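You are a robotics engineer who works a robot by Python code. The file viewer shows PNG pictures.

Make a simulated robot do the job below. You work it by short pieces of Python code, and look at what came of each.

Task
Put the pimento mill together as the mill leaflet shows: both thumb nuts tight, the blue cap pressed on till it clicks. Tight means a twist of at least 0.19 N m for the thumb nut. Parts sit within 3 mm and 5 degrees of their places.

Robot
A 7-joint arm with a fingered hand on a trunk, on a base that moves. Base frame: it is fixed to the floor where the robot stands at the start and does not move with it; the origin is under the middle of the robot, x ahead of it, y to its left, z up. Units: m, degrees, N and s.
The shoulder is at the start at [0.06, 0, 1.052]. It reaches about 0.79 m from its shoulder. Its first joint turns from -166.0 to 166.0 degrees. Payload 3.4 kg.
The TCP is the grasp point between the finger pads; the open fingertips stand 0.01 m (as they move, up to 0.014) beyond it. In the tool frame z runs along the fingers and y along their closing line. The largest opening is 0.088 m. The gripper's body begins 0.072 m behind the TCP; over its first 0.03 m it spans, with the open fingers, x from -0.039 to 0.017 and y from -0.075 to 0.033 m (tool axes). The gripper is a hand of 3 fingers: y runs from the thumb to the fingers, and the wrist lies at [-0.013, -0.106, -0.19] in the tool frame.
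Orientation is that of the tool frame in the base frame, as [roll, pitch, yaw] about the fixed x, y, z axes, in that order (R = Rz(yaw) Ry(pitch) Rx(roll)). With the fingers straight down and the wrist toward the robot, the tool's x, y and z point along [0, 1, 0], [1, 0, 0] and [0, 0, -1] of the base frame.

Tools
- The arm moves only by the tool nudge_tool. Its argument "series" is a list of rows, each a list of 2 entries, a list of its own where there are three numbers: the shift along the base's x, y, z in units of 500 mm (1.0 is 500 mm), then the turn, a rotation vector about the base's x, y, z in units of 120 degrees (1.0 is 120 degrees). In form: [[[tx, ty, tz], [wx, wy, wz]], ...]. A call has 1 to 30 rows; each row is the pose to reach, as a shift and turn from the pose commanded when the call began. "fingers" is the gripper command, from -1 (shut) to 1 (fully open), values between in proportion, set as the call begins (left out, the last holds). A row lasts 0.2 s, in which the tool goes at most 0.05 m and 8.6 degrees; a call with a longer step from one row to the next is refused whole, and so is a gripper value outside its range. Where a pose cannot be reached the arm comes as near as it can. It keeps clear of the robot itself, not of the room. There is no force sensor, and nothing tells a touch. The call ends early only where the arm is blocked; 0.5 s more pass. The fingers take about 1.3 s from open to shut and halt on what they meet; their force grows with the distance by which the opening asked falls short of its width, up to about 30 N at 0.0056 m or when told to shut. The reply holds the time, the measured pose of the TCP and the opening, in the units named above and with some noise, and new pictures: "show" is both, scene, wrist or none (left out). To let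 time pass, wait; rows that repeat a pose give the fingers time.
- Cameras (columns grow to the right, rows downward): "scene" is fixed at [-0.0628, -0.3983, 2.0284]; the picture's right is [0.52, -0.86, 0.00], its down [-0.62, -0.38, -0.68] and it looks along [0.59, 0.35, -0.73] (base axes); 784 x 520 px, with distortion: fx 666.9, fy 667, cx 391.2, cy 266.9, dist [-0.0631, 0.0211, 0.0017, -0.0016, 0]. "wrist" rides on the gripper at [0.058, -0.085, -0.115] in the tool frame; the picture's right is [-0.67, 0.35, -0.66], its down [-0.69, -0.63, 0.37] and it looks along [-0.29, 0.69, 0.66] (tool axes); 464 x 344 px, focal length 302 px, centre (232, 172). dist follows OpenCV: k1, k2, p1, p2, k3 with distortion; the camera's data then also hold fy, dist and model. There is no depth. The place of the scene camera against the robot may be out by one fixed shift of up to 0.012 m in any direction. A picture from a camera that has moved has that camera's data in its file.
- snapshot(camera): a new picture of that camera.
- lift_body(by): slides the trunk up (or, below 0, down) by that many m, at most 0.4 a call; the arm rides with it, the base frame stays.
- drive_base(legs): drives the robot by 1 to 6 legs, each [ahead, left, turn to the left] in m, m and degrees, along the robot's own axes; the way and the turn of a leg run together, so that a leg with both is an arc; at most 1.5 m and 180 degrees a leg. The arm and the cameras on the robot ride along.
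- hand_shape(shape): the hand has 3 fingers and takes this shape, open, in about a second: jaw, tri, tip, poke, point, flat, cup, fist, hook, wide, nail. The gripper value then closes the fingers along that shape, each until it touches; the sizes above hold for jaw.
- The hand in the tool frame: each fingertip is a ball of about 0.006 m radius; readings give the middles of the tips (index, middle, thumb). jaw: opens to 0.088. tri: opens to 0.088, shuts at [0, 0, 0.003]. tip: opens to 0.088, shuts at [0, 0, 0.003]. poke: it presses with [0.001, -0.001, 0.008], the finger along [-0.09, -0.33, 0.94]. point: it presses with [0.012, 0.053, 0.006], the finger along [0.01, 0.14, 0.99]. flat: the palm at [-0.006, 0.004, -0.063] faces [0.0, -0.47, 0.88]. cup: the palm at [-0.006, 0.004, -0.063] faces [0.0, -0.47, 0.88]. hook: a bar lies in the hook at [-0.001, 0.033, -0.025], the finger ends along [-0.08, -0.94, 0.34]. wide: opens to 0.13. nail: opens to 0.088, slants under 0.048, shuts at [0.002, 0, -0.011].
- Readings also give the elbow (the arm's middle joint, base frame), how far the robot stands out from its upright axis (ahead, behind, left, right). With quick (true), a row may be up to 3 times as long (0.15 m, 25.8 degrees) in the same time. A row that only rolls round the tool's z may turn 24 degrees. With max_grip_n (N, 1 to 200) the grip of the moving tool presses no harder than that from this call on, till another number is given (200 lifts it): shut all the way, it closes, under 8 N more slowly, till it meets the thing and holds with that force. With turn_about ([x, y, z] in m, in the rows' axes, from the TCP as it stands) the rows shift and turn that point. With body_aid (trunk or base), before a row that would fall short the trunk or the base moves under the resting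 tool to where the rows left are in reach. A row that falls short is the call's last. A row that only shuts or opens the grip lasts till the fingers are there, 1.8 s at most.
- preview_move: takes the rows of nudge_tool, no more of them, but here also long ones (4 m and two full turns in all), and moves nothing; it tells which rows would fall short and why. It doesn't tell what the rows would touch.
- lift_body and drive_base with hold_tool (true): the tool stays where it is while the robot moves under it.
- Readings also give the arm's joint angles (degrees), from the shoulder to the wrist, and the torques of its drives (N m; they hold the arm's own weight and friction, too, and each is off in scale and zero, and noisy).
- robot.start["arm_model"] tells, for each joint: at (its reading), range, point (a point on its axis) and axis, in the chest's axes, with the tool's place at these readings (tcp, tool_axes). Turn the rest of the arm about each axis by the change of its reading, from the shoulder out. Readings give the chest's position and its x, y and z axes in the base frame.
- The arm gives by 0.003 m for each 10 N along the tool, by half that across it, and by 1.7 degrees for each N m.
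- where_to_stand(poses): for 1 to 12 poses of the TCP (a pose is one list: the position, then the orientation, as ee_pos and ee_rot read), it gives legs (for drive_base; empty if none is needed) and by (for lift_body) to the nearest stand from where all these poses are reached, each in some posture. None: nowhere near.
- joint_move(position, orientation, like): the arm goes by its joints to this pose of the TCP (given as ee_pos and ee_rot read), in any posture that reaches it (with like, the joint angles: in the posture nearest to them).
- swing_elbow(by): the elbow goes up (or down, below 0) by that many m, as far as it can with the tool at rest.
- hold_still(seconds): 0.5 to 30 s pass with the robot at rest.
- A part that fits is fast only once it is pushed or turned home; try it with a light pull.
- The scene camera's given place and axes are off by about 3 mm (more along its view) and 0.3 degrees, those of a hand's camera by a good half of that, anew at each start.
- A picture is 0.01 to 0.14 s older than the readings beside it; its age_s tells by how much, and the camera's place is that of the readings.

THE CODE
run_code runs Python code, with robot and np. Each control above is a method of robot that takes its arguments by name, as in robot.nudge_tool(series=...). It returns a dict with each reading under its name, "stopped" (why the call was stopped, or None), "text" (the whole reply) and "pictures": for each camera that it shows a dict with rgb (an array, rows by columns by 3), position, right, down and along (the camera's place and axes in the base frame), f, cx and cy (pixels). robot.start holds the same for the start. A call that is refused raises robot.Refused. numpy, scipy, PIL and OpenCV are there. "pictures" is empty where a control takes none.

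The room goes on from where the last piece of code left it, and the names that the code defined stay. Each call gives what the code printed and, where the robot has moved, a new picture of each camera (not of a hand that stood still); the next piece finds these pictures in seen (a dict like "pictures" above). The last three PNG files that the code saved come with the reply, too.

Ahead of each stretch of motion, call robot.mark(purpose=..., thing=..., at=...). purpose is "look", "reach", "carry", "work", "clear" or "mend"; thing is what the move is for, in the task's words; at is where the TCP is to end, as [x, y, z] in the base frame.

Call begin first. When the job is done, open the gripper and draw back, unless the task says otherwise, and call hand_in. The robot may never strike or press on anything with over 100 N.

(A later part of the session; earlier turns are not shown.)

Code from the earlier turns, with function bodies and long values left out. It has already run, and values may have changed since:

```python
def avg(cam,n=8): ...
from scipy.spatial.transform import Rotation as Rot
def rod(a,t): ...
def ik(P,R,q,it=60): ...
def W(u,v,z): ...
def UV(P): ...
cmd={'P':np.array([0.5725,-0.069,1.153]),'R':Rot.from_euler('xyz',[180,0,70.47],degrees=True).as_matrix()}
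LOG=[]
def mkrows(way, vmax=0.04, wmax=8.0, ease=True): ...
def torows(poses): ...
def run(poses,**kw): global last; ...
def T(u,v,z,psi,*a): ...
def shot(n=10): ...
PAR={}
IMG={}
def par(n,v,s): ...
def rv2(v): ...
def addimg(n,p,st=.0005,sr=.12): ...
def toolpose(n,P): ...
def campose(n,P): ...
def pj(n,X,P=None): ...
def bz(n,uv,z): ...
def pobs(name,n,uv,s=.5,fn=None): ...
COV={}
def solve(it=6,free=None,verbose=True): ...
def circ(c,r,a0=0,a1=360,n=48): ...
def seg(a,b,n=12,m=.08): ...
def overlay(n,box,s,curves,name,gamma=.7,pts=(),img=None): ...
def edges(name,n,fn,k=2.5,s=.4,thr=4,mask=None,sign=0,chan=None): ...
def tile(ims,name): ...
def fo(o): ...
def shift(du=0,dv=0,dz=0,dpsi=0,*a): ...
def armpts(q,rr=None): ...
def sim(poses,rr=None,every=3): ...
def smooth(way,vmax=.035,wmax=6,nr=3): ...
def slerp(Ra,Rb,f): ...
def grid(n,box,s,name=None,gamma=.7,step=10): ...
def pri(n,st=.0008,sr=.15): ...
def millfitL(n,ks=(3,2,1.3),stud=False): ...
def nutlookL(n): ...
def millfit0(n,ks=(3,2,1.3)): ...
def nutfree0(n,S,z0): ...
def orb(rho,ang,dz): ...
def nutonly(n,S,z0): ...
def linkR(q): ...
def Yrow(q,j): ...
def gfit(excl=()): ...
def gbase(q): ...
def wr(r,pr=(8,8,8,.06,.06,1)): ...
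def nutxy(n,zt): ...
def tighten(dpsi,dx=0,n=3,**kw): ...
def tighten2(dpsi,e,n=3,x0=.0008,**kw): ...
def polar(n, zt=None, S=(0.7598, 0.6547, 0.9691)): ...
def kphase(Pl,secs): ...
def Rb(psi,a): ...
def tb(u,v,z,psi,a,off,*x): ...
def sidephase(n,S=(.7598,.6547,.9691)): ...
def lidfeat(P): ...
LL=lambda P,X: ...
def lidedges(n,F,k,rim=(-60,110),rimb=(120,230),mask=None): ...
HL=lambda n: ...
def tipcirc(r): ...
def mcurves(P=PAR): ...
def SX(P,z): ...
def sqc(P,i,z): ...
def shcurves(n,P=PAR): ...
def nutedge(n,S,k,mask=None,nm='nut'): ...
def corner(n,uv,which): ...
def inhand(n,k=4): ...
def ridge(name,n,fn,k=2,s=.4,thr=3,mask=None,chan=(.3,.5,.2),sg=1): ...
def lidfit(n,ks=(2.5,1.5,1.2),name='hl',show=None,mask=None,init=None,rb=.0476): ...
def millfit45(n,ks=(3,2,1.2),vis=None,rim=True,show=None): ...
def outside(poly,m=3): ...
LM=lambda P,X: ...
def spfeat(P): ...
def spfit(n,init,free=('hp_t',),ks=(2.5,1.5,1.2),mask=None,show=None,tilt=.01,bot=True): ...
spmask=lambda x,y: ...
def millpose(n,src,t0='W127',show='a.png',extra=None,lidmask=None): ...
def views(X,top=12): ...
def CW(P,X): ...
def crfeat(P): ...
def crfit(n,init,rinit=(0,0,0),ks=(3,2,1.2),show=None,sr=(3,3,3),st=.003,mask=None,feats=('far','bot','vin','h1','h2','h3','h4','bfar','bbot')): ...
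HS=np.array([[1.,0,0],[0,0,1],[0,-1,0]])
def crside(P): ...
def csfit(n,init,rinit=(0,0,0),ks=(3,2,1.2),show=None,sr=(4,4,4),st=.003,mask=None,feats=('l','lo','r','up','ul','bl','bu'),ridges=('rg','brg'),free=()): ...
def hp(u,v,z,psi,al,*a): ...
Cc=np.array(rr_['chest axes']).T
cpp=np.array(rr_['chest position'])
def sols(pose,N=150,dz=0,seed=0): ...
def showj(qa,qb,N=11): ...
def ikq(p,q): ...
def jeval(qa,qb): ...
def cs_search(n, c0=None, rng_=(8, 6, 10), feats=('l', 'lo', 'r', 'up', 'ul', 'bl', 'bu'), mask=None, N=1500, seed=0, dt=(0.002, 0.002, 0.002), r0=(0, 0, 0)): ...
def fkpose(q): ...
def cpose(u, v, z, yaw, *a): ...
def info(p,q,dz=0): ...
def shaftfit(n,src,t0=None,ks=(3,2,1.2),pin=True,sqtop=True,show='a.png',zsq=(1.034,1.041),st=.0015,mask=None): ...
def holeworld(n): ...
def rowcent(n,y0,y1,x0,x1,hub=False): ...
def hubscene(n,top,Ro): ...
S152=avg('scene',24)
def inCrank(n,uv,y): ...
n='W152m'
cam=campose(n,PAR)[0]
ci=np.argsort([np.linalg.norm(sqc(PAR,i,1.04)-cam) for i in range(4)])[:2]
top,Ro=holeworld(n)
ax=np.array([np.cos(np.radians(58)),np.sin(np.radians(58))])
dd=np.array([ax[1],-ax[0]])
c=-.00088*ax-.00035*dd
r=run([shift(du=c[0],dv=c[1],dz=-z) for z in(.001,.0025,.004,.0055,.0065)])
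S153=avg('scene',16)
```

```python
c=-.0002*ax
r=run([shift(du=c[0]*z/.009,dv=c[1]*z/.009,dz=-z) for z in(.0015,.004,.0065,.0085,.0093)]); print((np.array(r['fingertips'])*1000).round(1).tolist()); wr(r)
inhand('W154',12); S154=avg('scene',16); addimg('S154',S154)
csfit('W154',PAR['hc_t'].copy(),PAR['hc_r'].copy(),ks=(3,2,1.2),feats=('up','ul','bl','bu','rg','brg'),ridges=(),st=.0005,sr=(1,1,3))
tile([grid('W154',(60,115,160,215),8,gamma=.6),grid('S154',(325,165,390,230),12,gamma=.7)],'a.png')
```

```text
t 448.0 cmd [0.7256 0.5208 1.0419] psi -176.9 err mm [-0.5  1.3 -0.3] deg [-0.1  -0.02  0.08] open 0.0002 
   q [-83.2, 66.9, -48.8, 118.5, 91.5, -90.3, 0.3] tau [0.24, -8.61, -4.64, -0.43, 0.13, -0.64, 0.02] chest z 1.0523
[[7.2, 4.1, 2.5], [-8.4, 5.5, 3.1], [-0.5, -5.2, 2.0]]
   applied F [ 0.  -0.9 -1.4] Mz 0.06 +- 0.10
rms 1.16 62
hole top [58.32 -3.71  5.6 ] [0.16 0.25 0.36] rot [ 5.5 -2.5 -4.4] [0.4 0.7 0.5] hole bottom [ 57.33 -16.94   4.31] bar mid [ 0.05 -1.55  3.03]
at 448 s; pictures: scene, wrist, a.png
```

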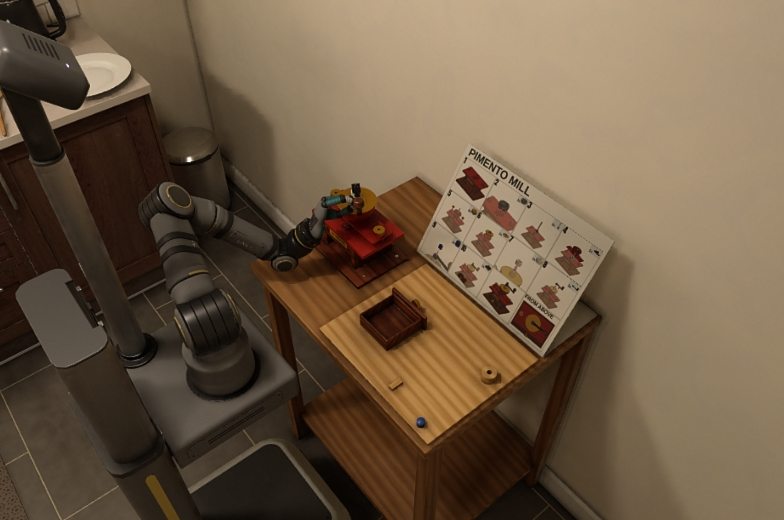

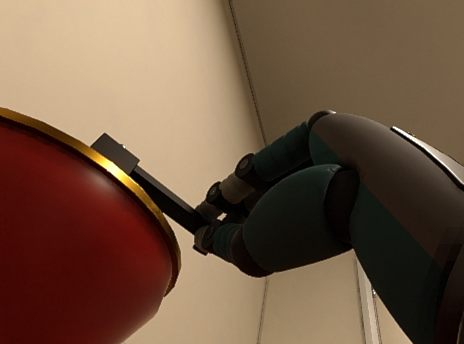

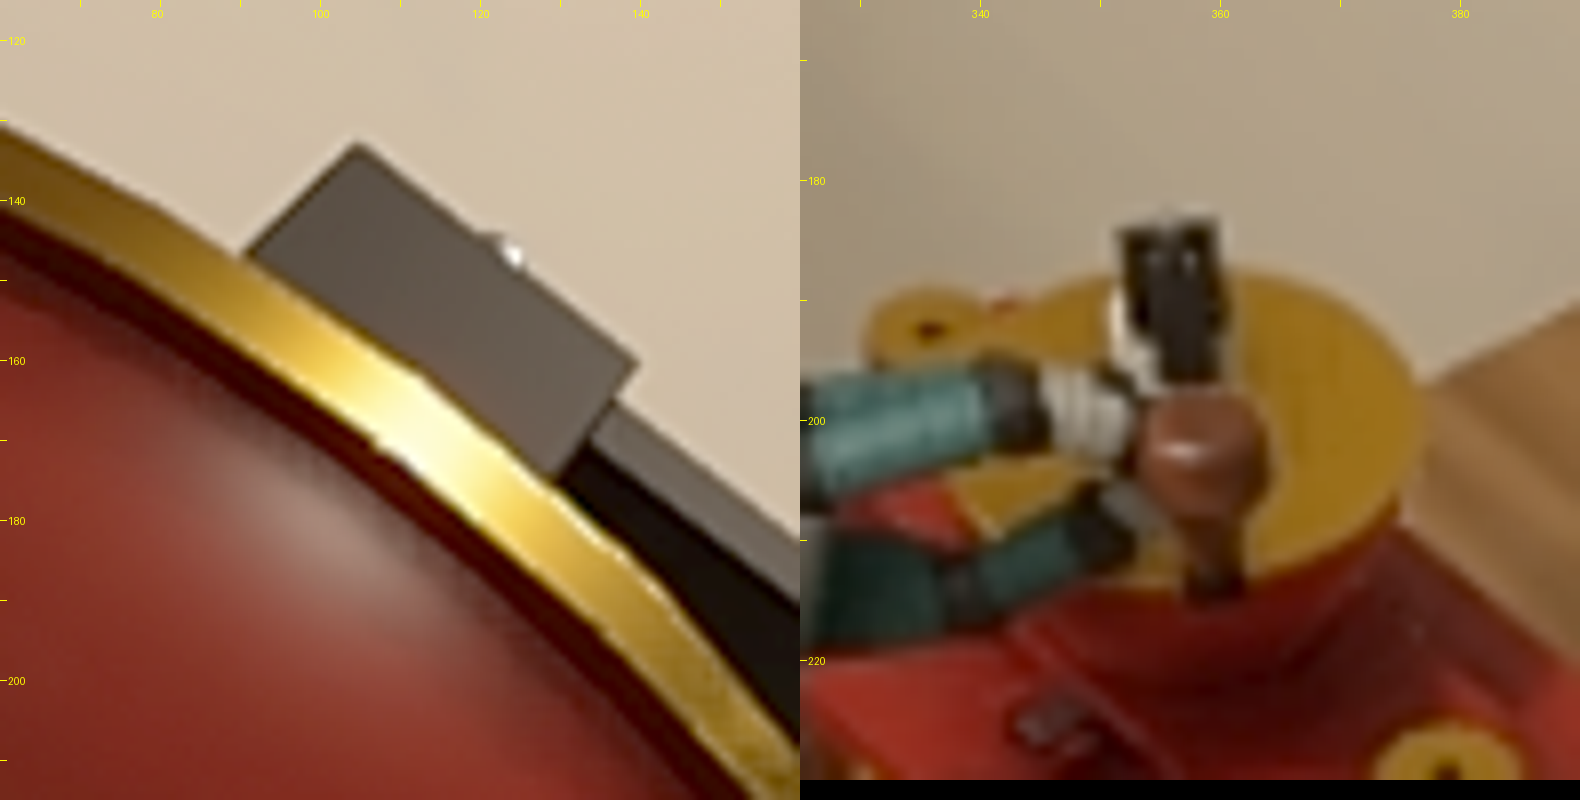

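```python
csfit('W153',PAR['hc_t'].copy(),np.radians([7.2,-2.7,-4.5]),ks=(2,1.2),feats=('l','r','up','ul','bl','bu','rg','brg'),ridges=())
print('pin top in crank frame (from the hub bottom)',inCrank('W154',(123.3,144.6),.001))
piv=PAR['hc_t']+rv2(PAR['hc_r'])@HS@np.array([0,0,-.006]); pw=cmd['P']+cmd['R']@piv; P0,R0_=cmd['P'].copy(),cmd['R'].copy()
def swing(a,dz=0):
    Rz=Rot.from_euler('z',a,degrees=True).as_matrix(); return (pw+Rz@(P0-pw)+[0,0,dz],Rz@R0_)
poses=[swing(a,-.0006) for a in(2,7,13,19,25,31,35.5,37,36,33.5,32)]
sim(poses); print(robot.preview_move(series=torows(poses))['text'])
```

```text
rms 0.95 76
hole top [58.25 -3.63  6.04] [0.09 0.3  0.44] rot [ 7.3 -2.7 -4.5] [0.3 0.5 0.4] hole bottom [ 57.25 -16.81   4.34] bar mid [ 0.07 -1.29  3.24]
pin top in crank frame (from the hub bottom) [ 0.24  1.   22.21]
2 [-82.  70. -52. 124.  82. -88.  18.] True elbow [0.363 0.666 1.123] wrist [0.568 0.56  0.912]
5 [-77.  76. -56. 127.  68. -89.  42.] True elbow [0.387 0.666 1.095] wrist [0.58  0.501 0.912]
8 [-75.  79. -57. 126.  65. -91.  49.] True elbow [0.397 0.664 1.086] wrist [0.587 0.486 0.912]
10 [-77.  77. -56. 127.  68. -90.  44.] True elbow [0.389 0.666 1.093] wrist [0.581 0.498 0.912]
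every row is in reach
fingertips at the last pose, as now bent (base frame): [[0.886, 0.235, 1.046], [0.882, 0.221, 1.046], [0.885, 0.229, 1.036]]
at 448 s; pictures: scene, wrist
```

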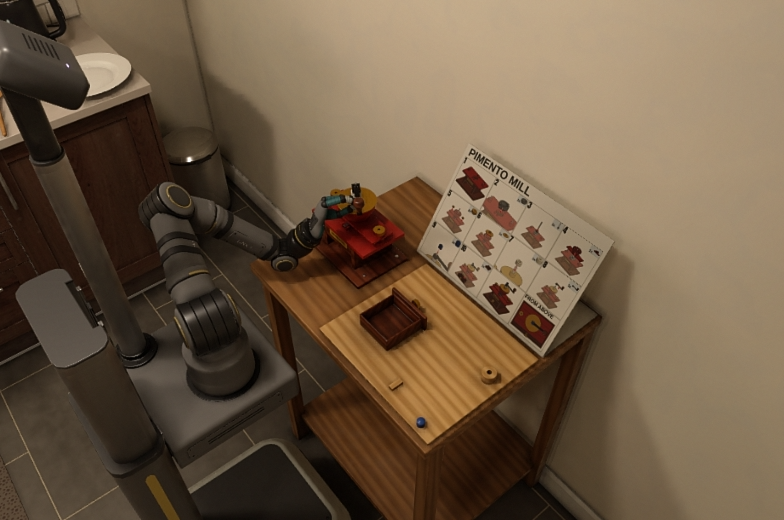

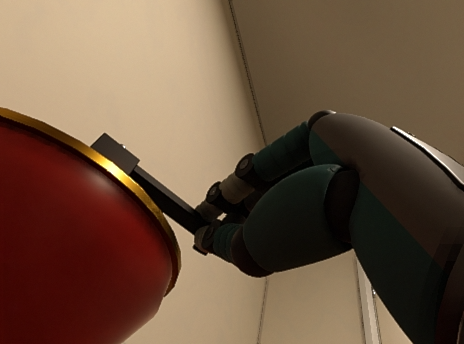

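```python
poses=[swing(a,-z) for a,z in((1.5,.0006),(6,.001),(12,.001),(18,.001),(24,.001),(30,.001),(35,.001),(37,.001),(36,.001),(33.5,.001),(32,.001))]
robot.mark(purpose='work',thing='crank',at=poses[-1][0].tolist())
r=run(poses); print((np.array(r['fingertips'])*1000).round(1).tolist()); wr(r)
inhand('W155',12); S155=avg('scene',16); addimg('S155',S155)
tile([grid('W155',(60,115,160,215),8,gamma=.6),grid('S155',(325,165,400,230),10,gamma=.7)],'a.png')
```

```text
t 450.6 cmd [0.7562 0.5102 1.0409] psi -144.9 err mm [-1.8  1.2 -0.3] deg [-0.07 -0.17  0.27] open 0.0002 
   q [-76.8, 76.8, -56.0, 126.4, 67.7, -90.1, 43.5] tau [-0.22, -8.57, -4.82, 0.72, 0.39, -0.36, 0.02] chest z 1.0525
[[7.2, 4.1, 2.5], [-7.7, 5.1, 1.5], [-0.5, -5.2, 2.0]]
   applied F [ 0.3 -0.4 -1.5] Mz 0.01 +- 0.10
at 451 s; pictures: scene, wrist, a.png
```

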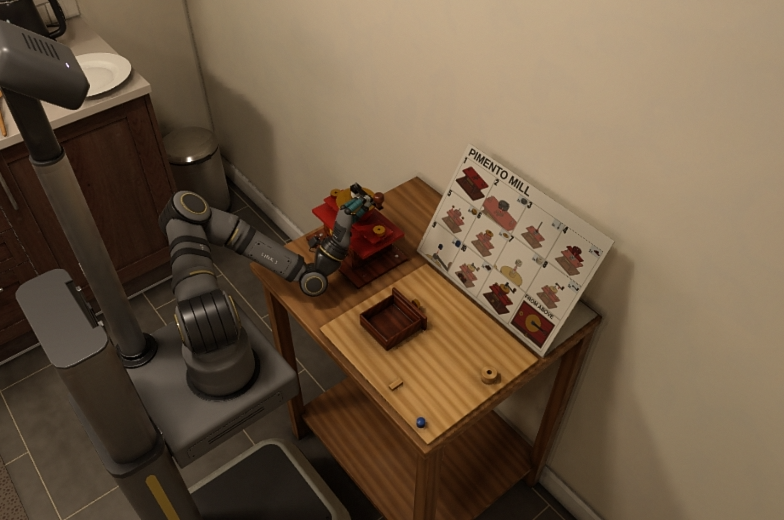

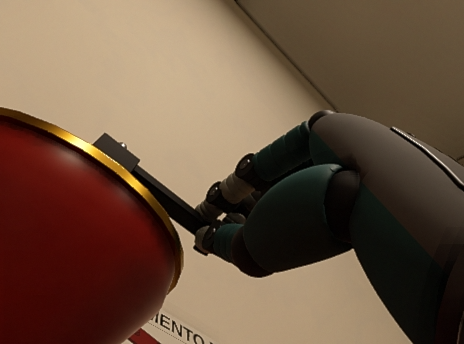

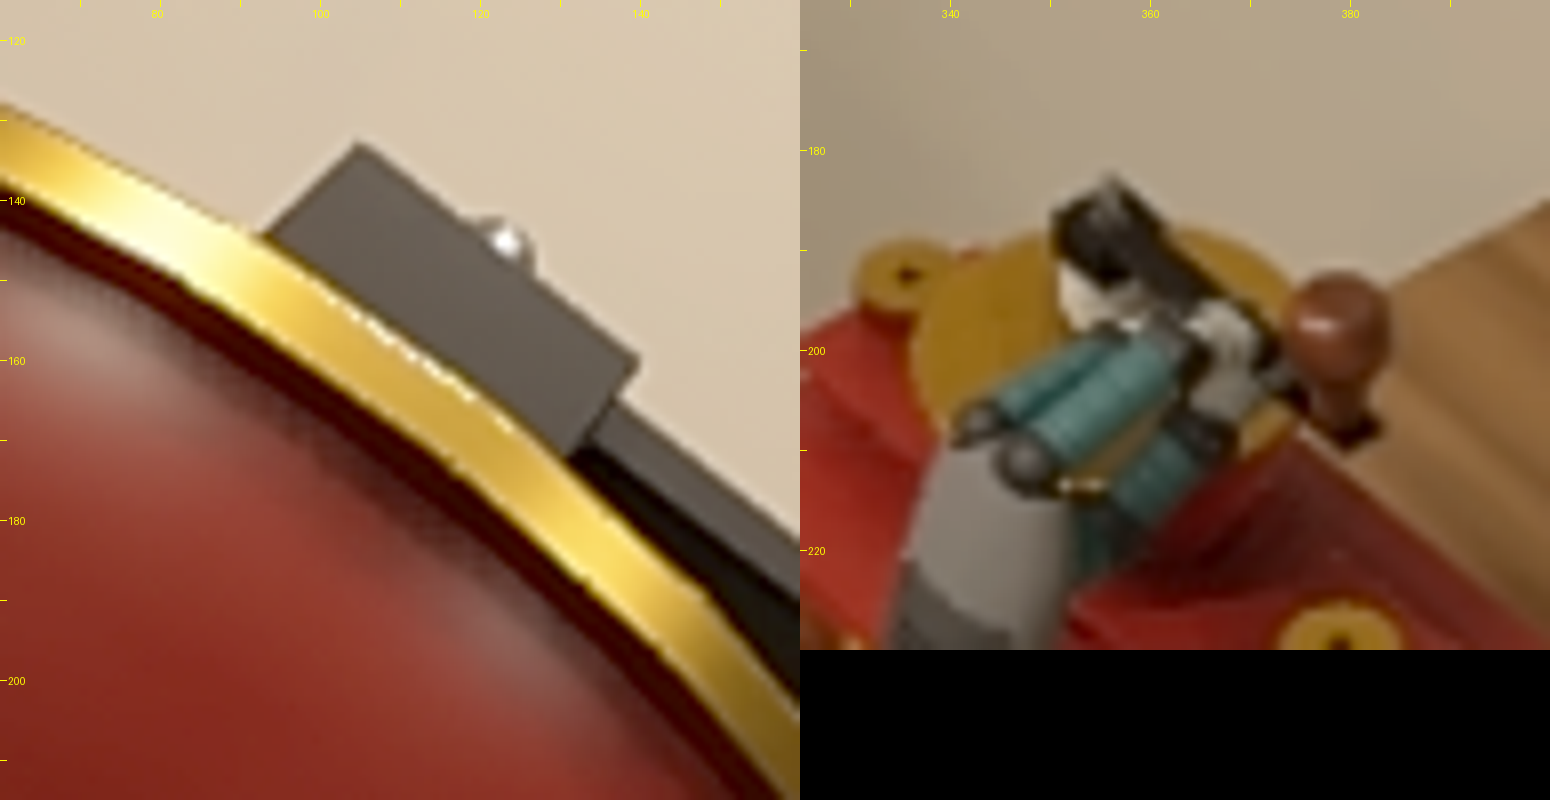

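```python
print('pin top',inCrank('W155',(123.6,142.6),.001))
r=run([shift(dz=-.0008),shift(dz=-.0016)]); print((np.array(r['fingertips'])*1000).round(1).tolist()); wr(r)
inhand('W156',10)
tile([grid('W156',(80,115,160,195),10,gamma=.6),grid('W155',(80,115,160,195),10,gamma=.6)],'a.png')
```

```text
pin top [ 0.72  1.   23.35]
t 451.3 cmd [0.7562 0.5102 1.0393] psi -144.9 err mm [-0.6  0.9 -0.8] deg [ 0.04 -0.26  0.26] open 0.0002 
   q [-76.7, 77.0, -55.9, 126.1, 67.9, -90.1, 43.3] tau [0.2, -7.56, -4.61, 0.17, 0.23, -0.51, 0.04] chest z 1.0525
[[7.2, 4.1, 2.5], [-7.7, 5.1, 1.5], [-0.5, -5.2, 2.0]]
   applied F [ 0.6  0.1 -1.6] Mz 0.06 +- 0.10
at 451 s; pictures: scene, wrist, a.png
```

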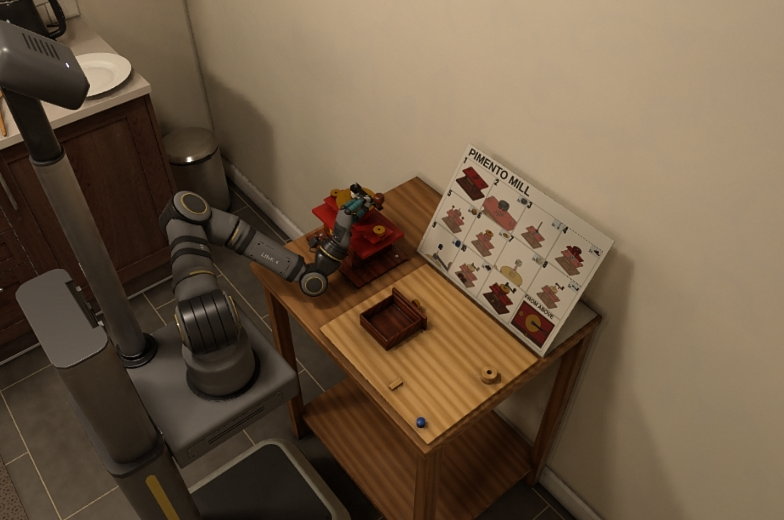

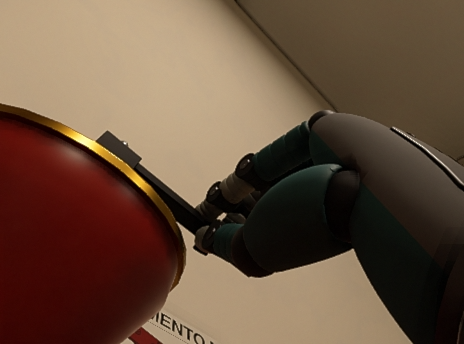

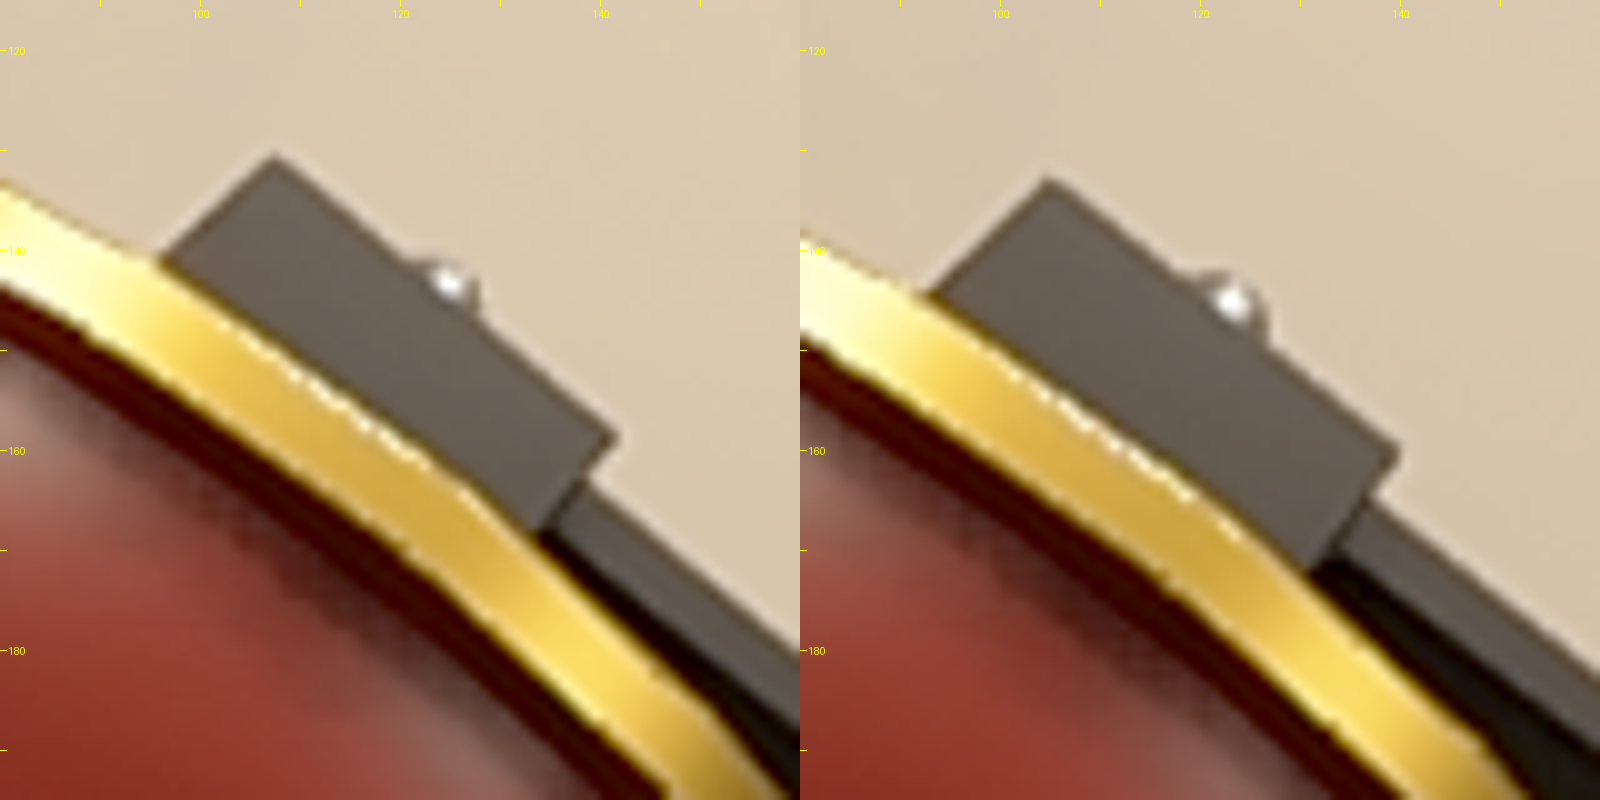

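```python
poses=[shift(dz=.0005)]*3+[shift(du=-.004,dv=.001,dz=-.001),shift(du=-.013,dv=.002,dz=-.002),shift(du=-.022,dv=.002,dz=-.002),shift(du=-.026,dv=.002,dz=-.002)]
robot.mark(purpose='clear',thing='crank',at=poses[-1][0].tolist())
r=run(poses,fingers=fo(.020)); print((np.array(r['fingertips'])*1000).round(1).tolist()); wr(r)
addimg('W157',shot(10)); pri('W157'); S157=avg('scene',20); addimg('S157',S157)
def CM(P,X):
    u,v,z,y,p,ro=P['cm']; return np.atleast_2d(X)@(rod([0,0,1],y)@rod([0,1,0],p)@rod([1,0,0],ro)).T+[u,v,z]
par('cm',[.7595,.5698,1.0431,np.pi/2,0,0],(.001,.001,.001,.1,.1,.1))
def crwire(P):
    a,H,h,b,t,d=P['cd']; E=[seg([a*s1,a*s2,-H*k],[a*s3,a*s4,-H*k],6,0) for k in(0,1) for s1,s2,s3,s4 in((1,1,1,-1),(1,-1,-1,-1),(-1,-1,-1,1),(-1,1,1,1))]
    return [np.vstack(E),np.vstack([seg([-a,s*b,z],[-.092,s*b,z],24,0) for s in(1,-1) for z in(0,-t)])]
tile([overlay('W157',(60,110,330,344),3,[CM(PAR,c) for c in crwire(PAR)],None,gamma=.6),overlay('S157',(330,165,400,230),10,[CM(PAR,c) for c in crwire(PAR)],None)],'a.png')
```

```text
t 453.9 cmd [0.7302 0.5122 1.0373] psi -144.9 err mm [-0.3  1.7  0.2] deg [-0.18 -0.08  0.18] open 0.0205 
   q [-80.8, 76.1, -54.3, 131.2, 70.6, -91.5, 44.2] tau [0.32, -7.37, -4.83, 0.76, 0.39, -0.5, 0.11] chest z 1.0526
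[[7.1, 16.1, 3.0], [-7.1, 16.2, 4.0], [0.3, -17.1, 2.7]]
   applied F [ 0.2 -0.9 -1.2] Mz 0.18 +- 0.10
at 454 s; pictures: scene, wrist, a.png
```

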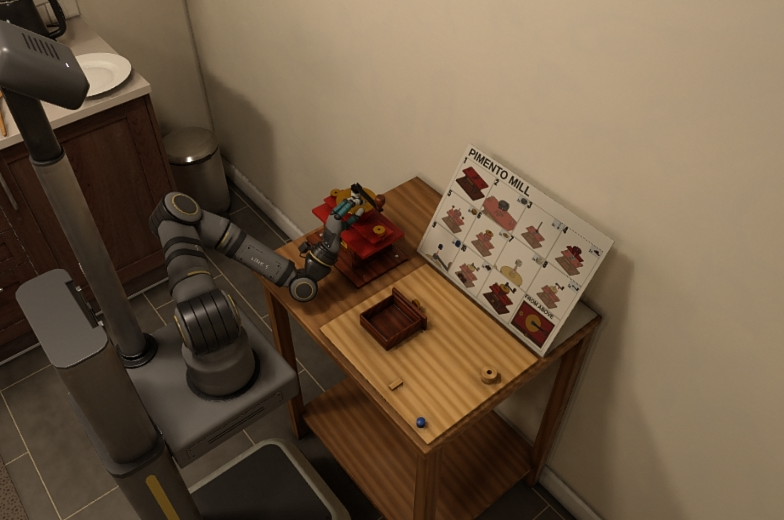

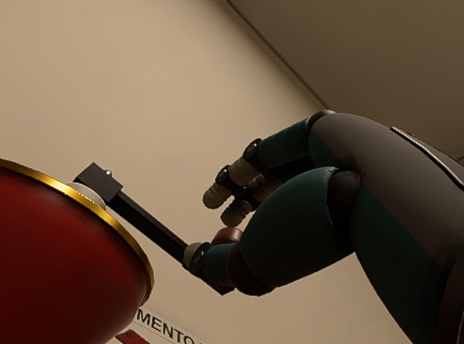

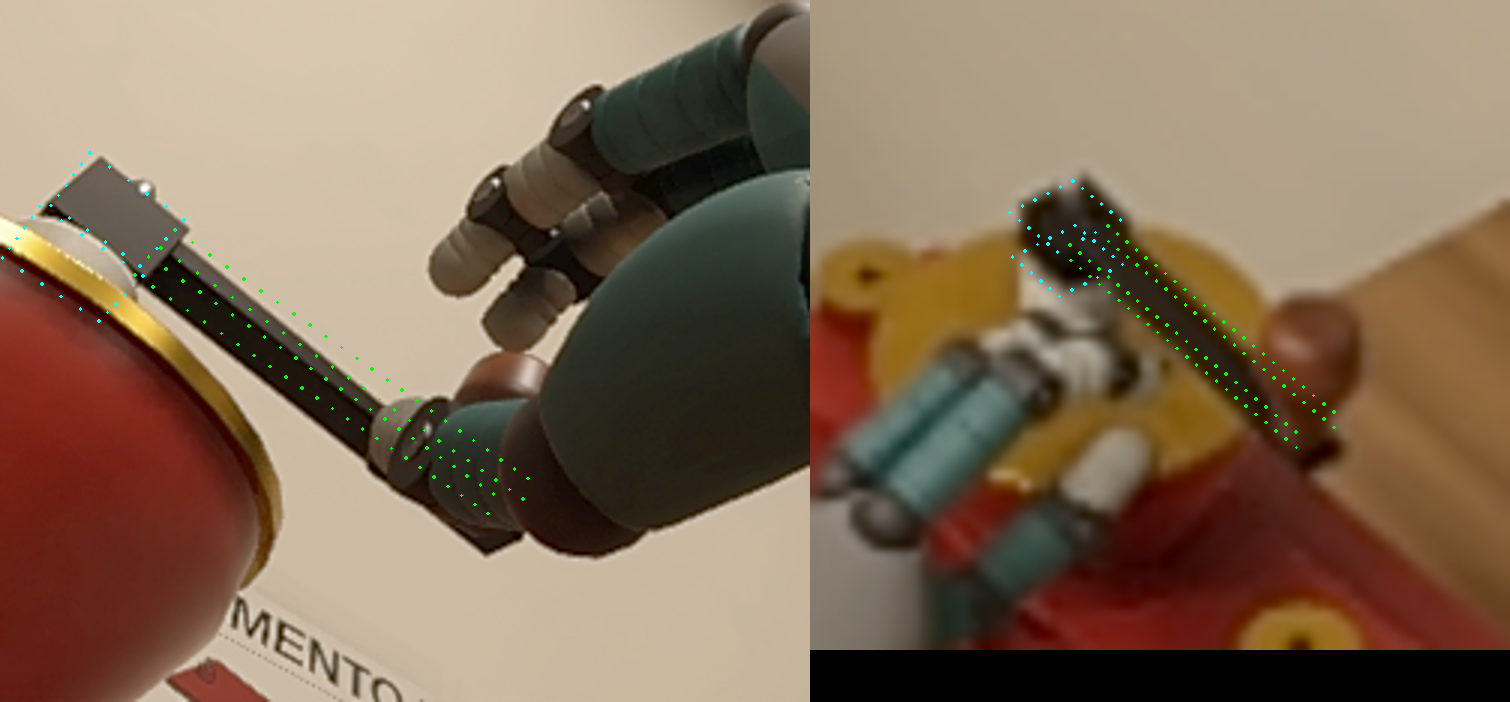

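```python
n='W157'; par('t_'+n,[-.0011,.0012,-.001],.0008); par('r_'+n,np.radians([0,-.2,.1]),np.radians(.15))
PAR['cm'][:]=[.7595,.569,1.0435,np.pi/2,-.09,0]
def cmf(P):
    a,H,h,b,t,d=P['cd']; S=lambda p,q,n=8,m=.12:seg(p,q,n,m)
    return dict(up=S([a,a,0],[-a,a,0]),ul=S([a,a,0],[a,a,-H],6,.15),ur=S([-a,a,0],[-a,a,-H],6,.15),rg=S([a,a,-H],[0,a,-H],4),bl=S([-.016,-b,-t],[-.054,-b,-t],14,0),brg=S([-.012,b,-t],[-.052,b,-t],14,0),bu=S([-.012,b,0],[-.052,b,0],14,0))
for s,uv in {(1,1,0):(93.7,162),(-1,1,0):(123,186.7),(1,1,1):(76,179),(-1,1,1):(107.5,202)}.items(): pobs('cp%d%d%d'%s,n,uv,1.,fn=lambda P,s=s:CM(P,[s[0]*P['cd'][0],s[1]*P['cd'][0],-s[2]*P['cd'][1]]))
pobs('cend',n,(222.3,295),1.,fn=lambda P:CM(P,[-.092,-P['cd'][3],-P['cd'][4]]))
fr=['cm','t_'+n,'r_'+n]; solve(4,free=fr)
for k in(3,2,1.2):
    for f in cmf(PAR): edges('cm'+f,n,lambda P,f=f:CM(P,cmf(P)[f]),k=k,s=.4,thr=3)
    edges('lrim',n,lambda P:LM(P,lidfeat(P)['rim'](130,250,40)),k=k)
    solve(3,free=fr)
print(PAR['cm'][:3].round(4),np.degrees(PAR['cm'][3:]).round(1),np.degrees(COV['cm'][3:]).round(1),PAR['t_'+n]*1000)
tile([overlay('W157',(60,140,250,310),4.2,[CM(PAR,c) for c in crwire(PAR)]+shcurves(n)[2:]+[circ(PAR['spc'],.012)],None,gamma=.6),overlay('S157',(330,165,400,230),10,[CM(PAR,c) for c in crwire(PAR)],None)],'a.png')
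```

```text
rms 0.5 10
rms 0.91 111
rms 0.88 109
rms 0.86 110
[0.759  0.5682 1.0429] [89.2 -4.9  3.9] [0.6 0.4 0.5] [-1.4906  0.8428 -0.3235]
at 454 s; pictures: a.png
```

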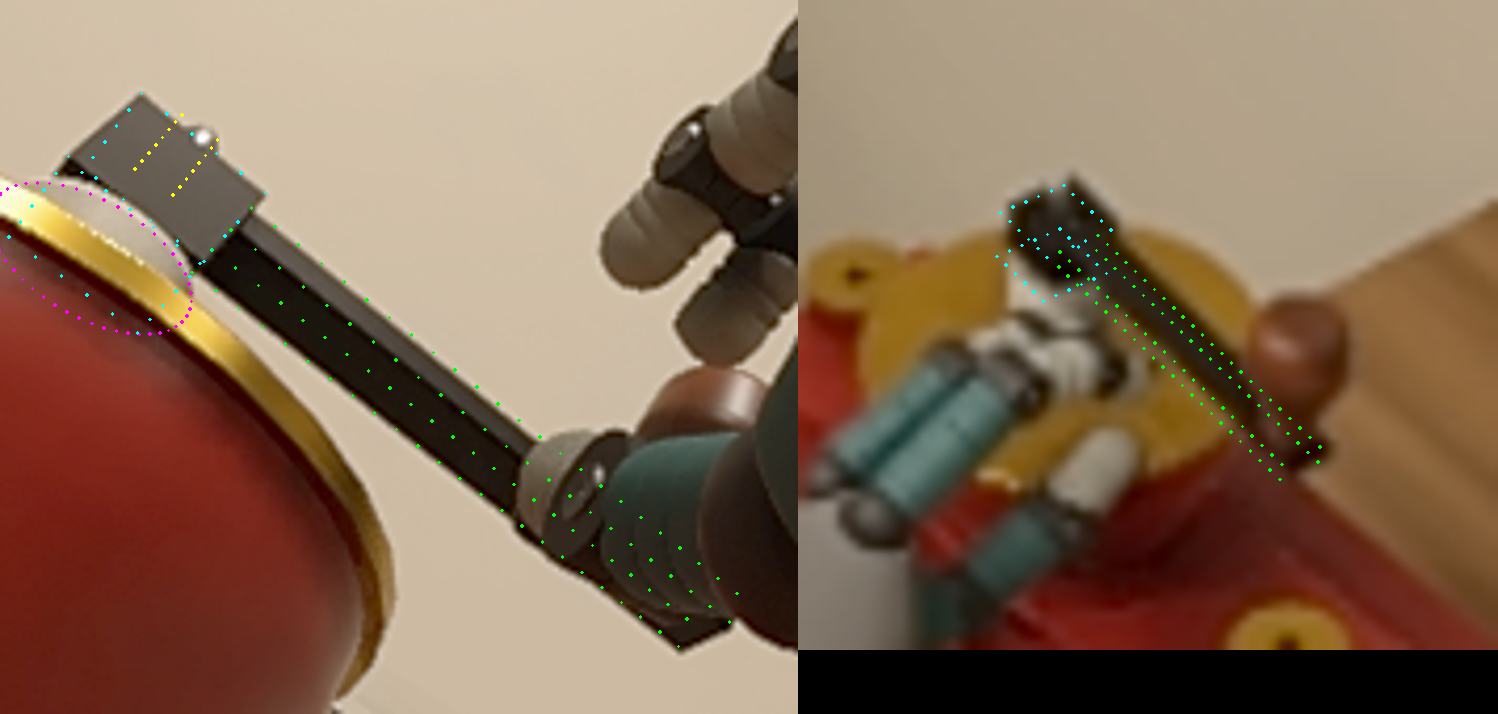

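```python
print(bz('W1',(74.5,314.5),.867).round(4),bz('S141',(420.8,421.7),.867).round(4))
R_=cmd['R']
way=[(W(.722,.495,1.045),R_),hp(.722,.43,1.075,-4,-88),hp(.75,.33,1.075,-15,-72),hp(.775,.26,1.05,-22,-55)]
poses=smooth(way,vmax=.035,wmax=6.5,nr=2); print(len(poses)); qq=sim(poses,every=1); print(robot.preview_move(series=torows(poses))['text'])
for ps in(0,20,45,-30):
    q,ok=ikq(T(.546,.086,.895,ps),[60,20,0,120,60,30,-90]); print(ps,q.round(),ok)
```

```text
[0.552  0.0944 0.867 ] [0.549 0.089 0.867]
11
0 [-80.  76. -55. 132.  70. -92.  46.] True elbow [0.374 0.67  1.097] wrist [0.553 0.493 0.911]
1 [-80.  75. -57. 137.  67. -91.  49.] True elbow [0.376 0.668 1.101] wrist [0.545 0.473 0.925]
2 [-81.  73. -63. 142.  59. -87.  50.] True elbow [0.375 0.666 1.113] wrist [0.534 0.45  0.953]
3 [-79.  72. -68. 146.  51. -83.  52.] True elbow [0.382 0.662 1.119] wrist [0.53  0.427 0.977]
4 [-77.  71. -74. 147.  43. -78.  53.] True elbow [0.391 0.656 1.128] wrist [0.53  0.409 0.997]
5 [-74.  70. -78. 146.  34. -74.  55.] True elbow [0.405 0.648 1.134] wrist [0.534 0.391 1.014]
6 [-71.  69. -82. 145.  25. -68.  57.] True elbow [0.417 0.64  1.142] wrist [0.541 0.375 1.032]
7 [-67.  67. -85. 143.  17. -64.  59.] True elbow [0.43  0.628 1.151] wrist [0.548 0.359 1.046]
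8 [-63.  65. -87. 140.   8. -59.  61.] True elbow [0.44  0.616 1.162] wrist [0.558 0.345 1.06 ]
9 [-60.  63. -88. 137.   2. -56.  62.] True elbow [0.449 0.605 1.17 ] wrist [0.567 0.333 1.07 ]
10 [-59.  62. -88. 136.  -0. -55.  63.] True elbow [0.452 0.601 1.172] wrist [0.57  0.329 1.072]
every row is in reach
fingertips at the last pose, as now bent (base frame): [[0.83, -0.015, 1.061], [0.821, -0.027, 1.061], [0.81, -0.007, 1.035]]
0 [  67.   22.   -1.  113.   54.   44. -109.] True
20 [  68.   28.   -0.  103.   46.   57. -117.] True
45 [  68.   37.    2.   90.   35.   73. -128.] True
-30 [ 62.  14.  -1. 125.  66.  21. -93.] True
at 454 s; pictures: scene, wrist
```

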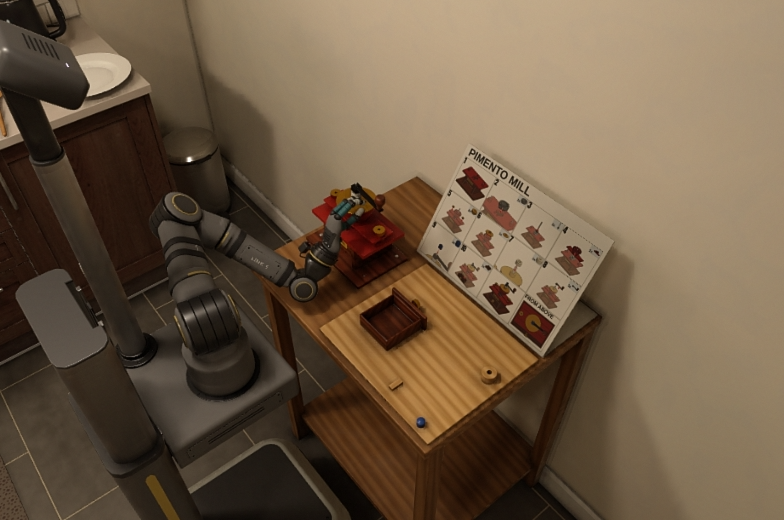

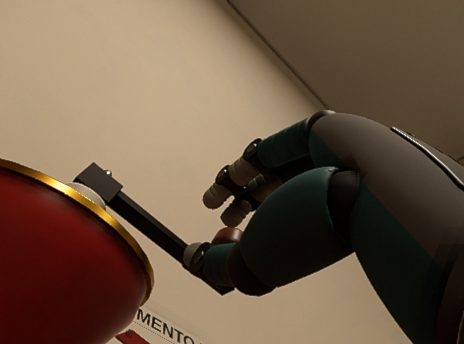

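```python
way=[(W(.723,.495,1.042),R_),hp(.735,.44,1.06,-2,-93),hp(.77,.37,1.07,-10,-84),hp(.78,.26,1.05,-22,-58)]
poses=smooth(way,vmax=.035,wmax=6.5,nr=2); print(np.array([UV(p[0]) for p in poses]).round(3)); qq=sim(poses,every=2)
robot.mark(purpose='reach',thing='blue cap',at=W(.55,.09,.89).tolist())
r=run(poses,fingers=fo(.030)); print(UV(r['elbow']))
```

```text
[[0.729 0.504 1.04 ]
 [0.727 0.481 1.047]
 [0.734 0.449 1.057]
 [0.746 0.417 1.063]
 [0.761 0.387 1.067]
 [0.77  0.359 1.068]
 [0.773 0.334 1.063]
 [0.776 0.309 1.059]
 [0.778 0.285 1.054]
 [0.779 0.266 1.051]
 [0.78  0.26  1.05 ]]
1 [-79.  76. -57. 135.  67. -91.  49.] True elbow [0.382 0.667 1.096] wrist [0.55  0.47  0.921]
3 [-73.  77. -66. 138.  56. -85.  52.] True elbow [0.408 0.657 1.099] wrist [0.556 0.421 0.957]
5 [-67.  75. -73. 137.  42. -75.  54.] True elbow [0.433 0.641 1.11 ] wrist [0.569 0.386 0.99 ]
7 [-63.  71. -80. 138.  25. -66.  58.] True elbow [0.445 0.627 1.131] wrist [0.566 0.359 1.025]
9 [-59.  67. -85. 136.   7. -57.  62.] True elbow [0.457 0.608 1.153] wrist [0.573 0.334 1.057]
10 [-58.  66. -86. 135.   5. -57.  63.] True elbow [0.46  0.604 1.156] wrist [0.574 0.33  1.061]
t 456.5 cmd [0.78 0.26 1.05] psi -22.0 err mm [-0.5  1.2 -0.3] deg [-0.09  0.04  0.1 ] open 0.03 
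   q [-58.3, 64.2, -85.9, 135.2, 5.1, -56.3, 61.0] tau [0.36, -6.98, -5.53, -1.45, 0.45, -0.33, 0.09] chest z 1.0512
[0.4588 0.6036 1.1626]
at 457 s; pictures: scene, wrist
```

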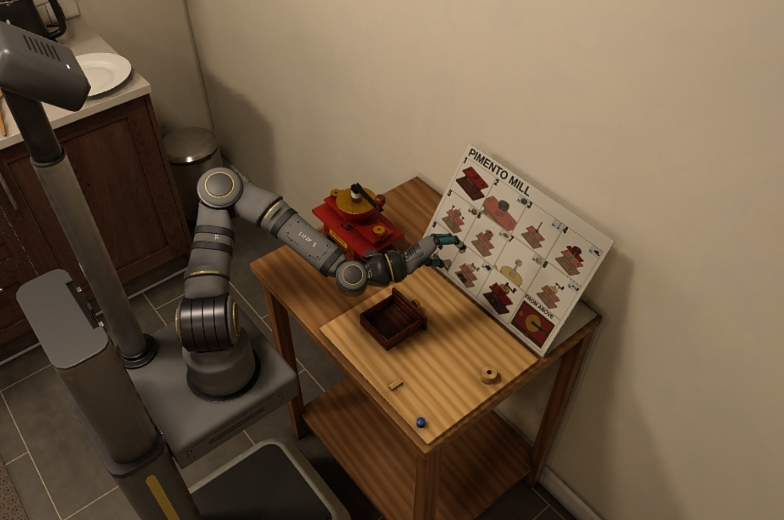

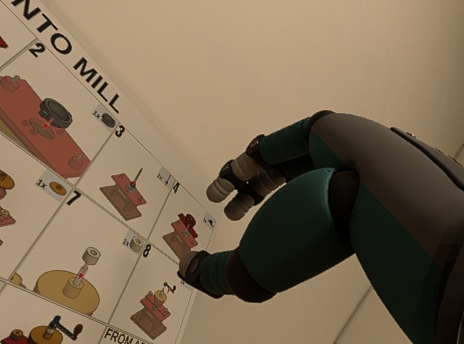

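```python
qa=np.array(LOG[-1]['r']['joint angles'])
pc=T(.550,.089,.925,5); qb,ok=ikq(pc,[58,20,-10,112,50,44,-98]); print(qb.round(),ok,jeval(qa,qb)); showj(qa,qb)
```

```text
[  61.   20.   -8.  110.   52.   51. -107.] True (np.float64(0.12110716356025608), np.float64(-0.08443293802391515))
0.0 tcp [0.778 0.261 1.051] hub [0.803 0.315 1.052] y [ 0.49 -0.2   0.85] cam [0.668 0.368 1.04 ] wrist [0.573 0.33  1.061] elbow [0.46 0.6  1.16]
0.1 tcp [0.74  0.167 0.996] hub [0.779 0.211 0.988] y [ 0.57 -0.32  0.76] cam [0.666 0.302 0.997] wrist [0.57  0.295 1.038] elbow [0.48 0.56 1.18]
0.2 tcp [0.685 0.101 0.94 ] hub [0.73  0.135 0.923] y [ 0.64 -0.47  0.61] cam [0.646 0.25  0.957] wrist [0.564 0.263 1.019] elbow [0.5  0.52 1.19]
0.3 tcp [0.625 0.066 0.888] hub [0.67  0.095 0.863] y [ 0.66 -0.63  0.4 ] cam [0.618 0.216 0.924] wrist [0.556 0.235 1.006] elbow [0.51 0.47 1.2 ]
0.4 tcp [0.574 0.058 0.845] hub [0.616 0.087 0.815] y [ 0.66 -0.73  0.15] cam [0.59  0.2   0.904] wrist [0.547 0.21  0.998] elbow [0.51 0.43 1.22]
0.5 tcp [0.539 0.067 0.816] hub [0.577 0.101 0.787] y [ 0.66 -0.75 -0.09] cam [0.566 0.194 0.899] wrist [0.538 0.185 0.999] elbow [0.49 0.39 1.23]
0.6 tcp [0.523 0.082 0.804] hub [0.557 0.125 0.781] y [ 0.69 -0.66 -0.29] cam [0.548 0.192 0.91 ] wrist [0.528 0.159 1.007] elbow [0.47 0.36 1.24]
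0.7 tcp [0.522 0.096 0.81 ] hub [0.55  0.146 0.796] y [ 0.77 -0.51 -0.38] cam [0.532 0.186 0.934] wrist [0.514 0.134 1.023] elbow [0.45 0.33 1.25]
0.8 tcp [0.53  0.101 0.833] hub [0.551 0.157 0.828] y [ 0.88 -0.32 -0.34] cam [0.513 0.174 0.968] wrist [0.496 0.108 1.047] elbow [0.42 0.32 1.27]
0.9 tcp [0.542 0.098 0.872] hub [0.551 0.157 0.872] y [ 0.97 -0.12 -0.2 ] cam [0.488 0.158 1.004] wrist [0.474 0.086 1.078] elbow [0.39 0.31 1.28]
1.0 tcp [0.55  0.089 0.925] hub [0.547 0.148 0.923] y [1.   0.09 0.  ] cam [0.46  0.139 1.04 ] wrist [0.446 0.067 1.114] elbow [0.36 0.31 1.29]
at 457 s; pictures: none, as the robot has not moved
```

```python
def sim2(poses,q,every=3):
    for i,p in enumerate(poses):
        q,ok=ik(Cc.T@(p[0]-cpp),Cc.T@p[1],q)
        if i%every==every-1 or i==len(poses)-1 or not ok: a=armpts(q); print(i,q.round(),ok,'elbow',a[3].round(2),'wrist',a[5].round(2))
    return q
way=[hp(.75,.21,1.0,-25,-25),hp(.68,.16,.96,-22,0),T(.57,.10,.925,-5),T(.55,.089,.89,0),T(.56,.10,.93,2),T(.72,.25,1.0,20),T(.785,.42,1.09,36),T(.76,.57,1.08,45),T(.76,.57,1.05,45)]
poses=mkrows(way); sim2(poses,qa)
```

```text
2 [-54.  51. -90. 132. -27. -45.  70.] True elbow [0.45 0.56 1.21] wrist [0.57 0.3  1.1 ]
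5 [-41.  35. -85. 122. -75. -35.  92.] True elbow [0.44 0.49 1.26] wrist [0.58 0.24 1.14]
8 [-19.  36. -78. 116. -98. -51.  95.] True elbow [0.46 0.44 1.26] wrist [0.54 0.16 1.14]
11 [ 10.  39. -67. 114. -96. -67.  64.] True elbow [0.47 0.36 1.24] wrist [0.45 0.09 1.09]
14 [  -2.   33.  -72.  113. -103.  -68.   70.] True elbow [0.45 0.39 1.26] wrist [0.49 0.11 1.14]
17 [ -19.   30.  -73.  108. -108.  -66.   81.] True elbow [0.44 0.43 1.27] wrist [0.58 0.17 1.17]
20 [ -32.   29.  -73.  100. -112.  -67.   93.] True elbow [0.43 0.46 1.28] wrist [0.65 0.24 1.21]
23 [ -41.   29.  -73.   89. -116.  -71.  104.] True elbow [0.43 0.48 1.27] wrist [0.69 0.33 1.27]
26 [ -57.   27.  -74.   89. -119.  -67.  111.] True elbow [0.4  0.51 1.28] wrist [0.7  0.43 1.27]
29 [ -66.   28.  -72.   94. -118.  -60.  111.] True elbow [0.39 0.53 1.28] wrist [0.69 0.49 1.24]
at 457 s; pictures: none, as the robot has not moved
```

```python
q=np.array([-66,28,-72,94,-118,-60,111.]); sv=dict(cmd)
cmd['P'],cmd['R']=T(.76,.57,1.05,45)
way=[T(.76,.57,1.10,45),T(.76,.44,1.10,0),T(.72,.34,1.0,-60),T(.685,.3215,.93,-90),T(.685,.3215,.88,-90),T(.685,.3215,.93,-90),T(.74,.30,.95,-20),T(.70,.33,.95,40),T(.62,.42,.93,80),T(.59,.57,.89,90),T(.665,.57,.885,90)]
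poses=mkrows(way); sim2(poses,q); cmd.update(sv)
```

```text
2 [ -71.   26.  -81.   91. -125.  -62.  124.] True elbow [0.37 0.52 1.28] wrist [0.68 0.47 1.29]
5 [ -78.   29.  -96.   98. -129.  -55.  141.] True elbow [0.36 0.53 1.28] wrist [0.66 0.44 1.29]
8 [ -79.   39. -103.  104. -129.  -52.  157.] True elbow [0.37 0.57 1.26] wrist [0.65 0.43 1.27]
11 [ -73.   61. -107.  110. -119.  -57.  172.] True elbow [0.4  0.62 1.19] wrist [0.64 0.43 1.23]
12 [ -65.   82. -114.  111. -103.  -72.  172.] False elbow [0.44 0.64 1.1 ] wrist [0.65 0.43 1.22]
13 [ -56.   99. -122.  112.  -92.  -86.  172.] False elbow [0.47 0.62 1.03] wrist [0.65 0.43 1.2 ]
14 [ -52.  106. -125.  112.  -90.  -91.  172.] False elbow [0.48 0.6  1.  ] wrist [0.66 0.42 1.19]
15 [ -50.  111. -126.  112.  -90.  -94.  172.] False elbow [0.48 0.59 0.98] wrist [0.66 0.43 1.17]
16 [ -49.  116. -127.  113.  -90.  -98.  172.] False elbow [0.48 0.58 0.95] wrist [0.66 0.43 1.15]
17 [ -49.  118. -125.  113.  -92.  -99.  172.] False elbow [0.48 0.58 0.95] wrist [0.67 0.42 1.14]
18 [ -51.  118. -121.  113.  -93.  -97.  172.] False elbow [0.47 0.59 0.94] wrist [0.67 0.42 1.12]
19 [ -57.  118. -111.  114.  -93.  -90.  172.] False elbow [0.46 0.6  0.94] wrist [0.67 0.42 1.08]
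20 [ -51.  118. -121.  113.  -93.  -97.  172.] False elbow [0.47 0.59 0.94] wrist [0.67 0.42 1.12]
21 [ -51.  118. -122.  114.  -92.  -96.  172.] False elbow [0.48 0.59 0.94] wrist [0.67 0.42 1.13]
22 [ -53.  116. -119.  116.  -90.  -91.  172.] False elbow [0.47 0.59 0.95] wrist [0.66 0.41 1.13]
23 [ -56.  110. -114.  117.  -90.  -84.  172.] False elbow [0.47 0.61 0.97] wrist [0.65 0.41 1.13]
24 [ -58.  102. -110.  119.  -90.  -76.  172.] False elbow [0.46 0.62 1.01] wrist [0.65 0.4  1.13]
25 [ -58.  100. -109.  120.  -85.  -75.  172.] False elbow [0.47 0.62 1.02] wrist [0.64 0.39 1.13]
26 [ -56.   98. -108.  120.  -81.  -75.  162.] True elbow [0.47 0.62 1.03] wrist [0.64 0.37 1.13]
29 [ -49.   91. -106.  117.  -69.  -80.  132.] True elbow [0.5  0.59 1.06] wrist [0.64 0.33 1.14]
32 [ -45.   87. -104.  119.  -64.  -92.  106.] True elbow [0.51 0.58 1.07] wrist [0.62 0.29 1.14]
35 [ -39.   84. -103.  116.  -64. -106.   83.] True elbow [0.52 0.56 1.09] wrist [0.62 0.26 1.14]
38 [ -40.   79. -100.  116.  -72. -115.   60.] True elbow [0.52 0.56 1.1 ] wrist [0.62 0.26 1.13]
41 [ -50.   71.  -96.  122.  -87. -115.   38.] True elbow [0.48 0.59 1.14] wrist [0.62 0.3  1.12]
44 [ -72.   72.  -93.  129.  -83. -111.   40.] True elbow [0.41 0.64 1.13] wrist [0.61 0.4  1.1 ]
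47 [ -73.   74.  -87.  117.  -76. -105.   49.] True elbow [0.41 0.65 1.12] wrist [0.66 0.46 1.08]
48 [ -69.   74.  -86.  112.  -75. -105.   50.] True elbow [0.42 0.64 1.12] wrist [0.68 0.46 1.07]
at 457 s; pictures: none, as the robot has not moved
```

```python
r=robot.swing_elbow(by=.135); last=r; LOG.append(dict(P=cmd['P'].copy(),R=cmd['R'].copy(),r={k:v for k,v in r.items() if k!='pictures'}))
print(r['time_s'],r['joint angles'],UV(r['elbow']),'err',(UV(np.array(r['ee_pos'])-cmd['P'])*1000).round(1))
qa=np.array(r['joint angles']); pa=hp(.69,.19,.98,-25,0); qm,ok=ikq(pa,[6,9,-26,114,14,22,-14]); print(qm.round(),ok,jeval(qa,qm))
d0=cmd['P']-fkpose(qa)[0]; E0=cmd['R']@fkpose(qa)[1].T; poses=[]
for f in np.cumsum([.5,1,1,1,1,1,1,1,1])/8.5:
    P_,R_=fkpose(qa+(qm-qa)*f); poses.append((P_+d0*(1-f),slerp(E0,np.eye(3),f)@R_))
sv=dict(cmd); cmd['P'],cmd['R']=poses[-1]
p2=mkrows([T(.60,.125,.945,-8),T(.556,.093,.912,0),T(.550,.089,.892,0,.02)],vmax=.033,wmax=6.5,ease=False); cmd.update(sv); poses+=p2+[p2[-1]]
print(np.array([UV(p[0]) for p in poses]).round(3)); sim(poses,every=1); print(robot.preview_move(series=torows(poses))['text'])
```

```text
458.2 [-37.2, 20.2, -57.5, 135.1, 5.3, -60.2, 13.8] [0.4072 0.4584 1.2868] err [-0.2  1.  -0.1]
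[ 12.   8. -23. 115.  23.  23. -28.] True (np.float64(0.011583421979376007), np.float64(0.06389797778058254))
[[0.779 0.245 1.04 ]
 [0.773 0.219 1.02 ]
 [0.764 0.199 1.002]
 [0.752 0.185 0.987]
 [0.74  0.177 0.977]
 [0.727 0.175 0.97 ]
 [0.715 0.176 0.968]
 [0.702 0.182 0.972]
 [0.69  0.19  0.98 ]
 [0.666 0.173 0.971]
 [0.642 0.156 0.962]
 [0.619 0.139 0.952]
 [0.595 0.122 0.942]
 [0.574 0.106 0.926]
 [0.555 0.093 0.91 ]
 [0.55  0.089 0.892]
 [0.55  0.089 0.892]]
0 [-37.  21. -58. 134.   6. -55.  13.] True elbow [0.408 0.46  1.289] wrist [0.577 0.324 1.064]
1 [-35.  21. -59. 132.   7. -45.  12.] True elbow [0.41  0.459 1.288] wrist [0.583 0.313 1.072]
2 [-34.  21. -60. 129.   7. -35.  11.] True elbow [0.412 0.456 1.288] wrist [0.588 0.301 1.082]
3 [-32.  21. -60. 127.   4. -25.  11.] True elbow [0.41  0.45  1.289] wrist [0.592 0.288 1.093]
4 [-27.  19. -58. 125.  -1. -16.  13.] True elbow [0.405 0.439 1.293] wrist [0.594 0.275 1.105]
5 [-18.  15. -49. 122. -10.  -6.  16.] True elbow [0.393 0.42  1.298] wrist [0.595 0.262 1.119]
6 [ 10.  10. -21. 120. -14.   3.  14.] True elbow [0.374 0.393 1.303] wrist [0.595 0.249 1.135]
7 [ 34.   8.   2. 118.   2.  12.  -6.] True elbow [0.361 0.38  1.305] wrist [0.593 0.236 1.152]
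8 [ 41.   7.   7. 115.  13.  22. -20.] True elbow [0.354 0.378 1.306] wrist [0.589 0.223 1.17 ]
9 [ 50.   7.  10. 117.  28.  23. -42.] True elbow [0.349 0.373 1.306] wrist [0.563 0.198 1.161]
10 [ 57.   8.  11. 118.  39.  26. -61.] True elbow [0.345 0.365 1.306] wrist [0.537 0.173 1.151]
11 [ 62.   9.  10. 118.  45.  31. -76.] True elbow [0.343 0.355 1.303] wrist [0.512 0.147 1.142]
12 [ 66.  12.   9. 117.  48.  36. -87.] True elbow [0.342 0.341 1.3  ] wrist [0.489 0.122 1.131]
13 [ 70.  16.   8. 116.  50.  39. -96.] True elbow [0.342 0.324 1.294] wrist [0.468 0.1   1.115]
14 [  73.   19.    7.  114.   50.   42. -103.] True elbow [0.341 0.306 1.286] wrist [0.449 0.08  1.099]
15 [  74.   22.    8.  114.   52.   41. -107.] True elbow [0.342 0.295 1.28 ] wrist [0.444 0.076 1.082]
16 [  74.   22.    8.  114.   52.   41. -107.] True elbow [0.342 0.295 1.28 ] wrist [0.444 0.076 1.082]
every row is in reach
fingertips at the last pose, as now bent (base frame): [[0.569, -0.099, 0.889], [0.564, -0.113, 0.888], [0.527, -0.091, 0.89]]
at 458 s; pictures: scene, wrist
```

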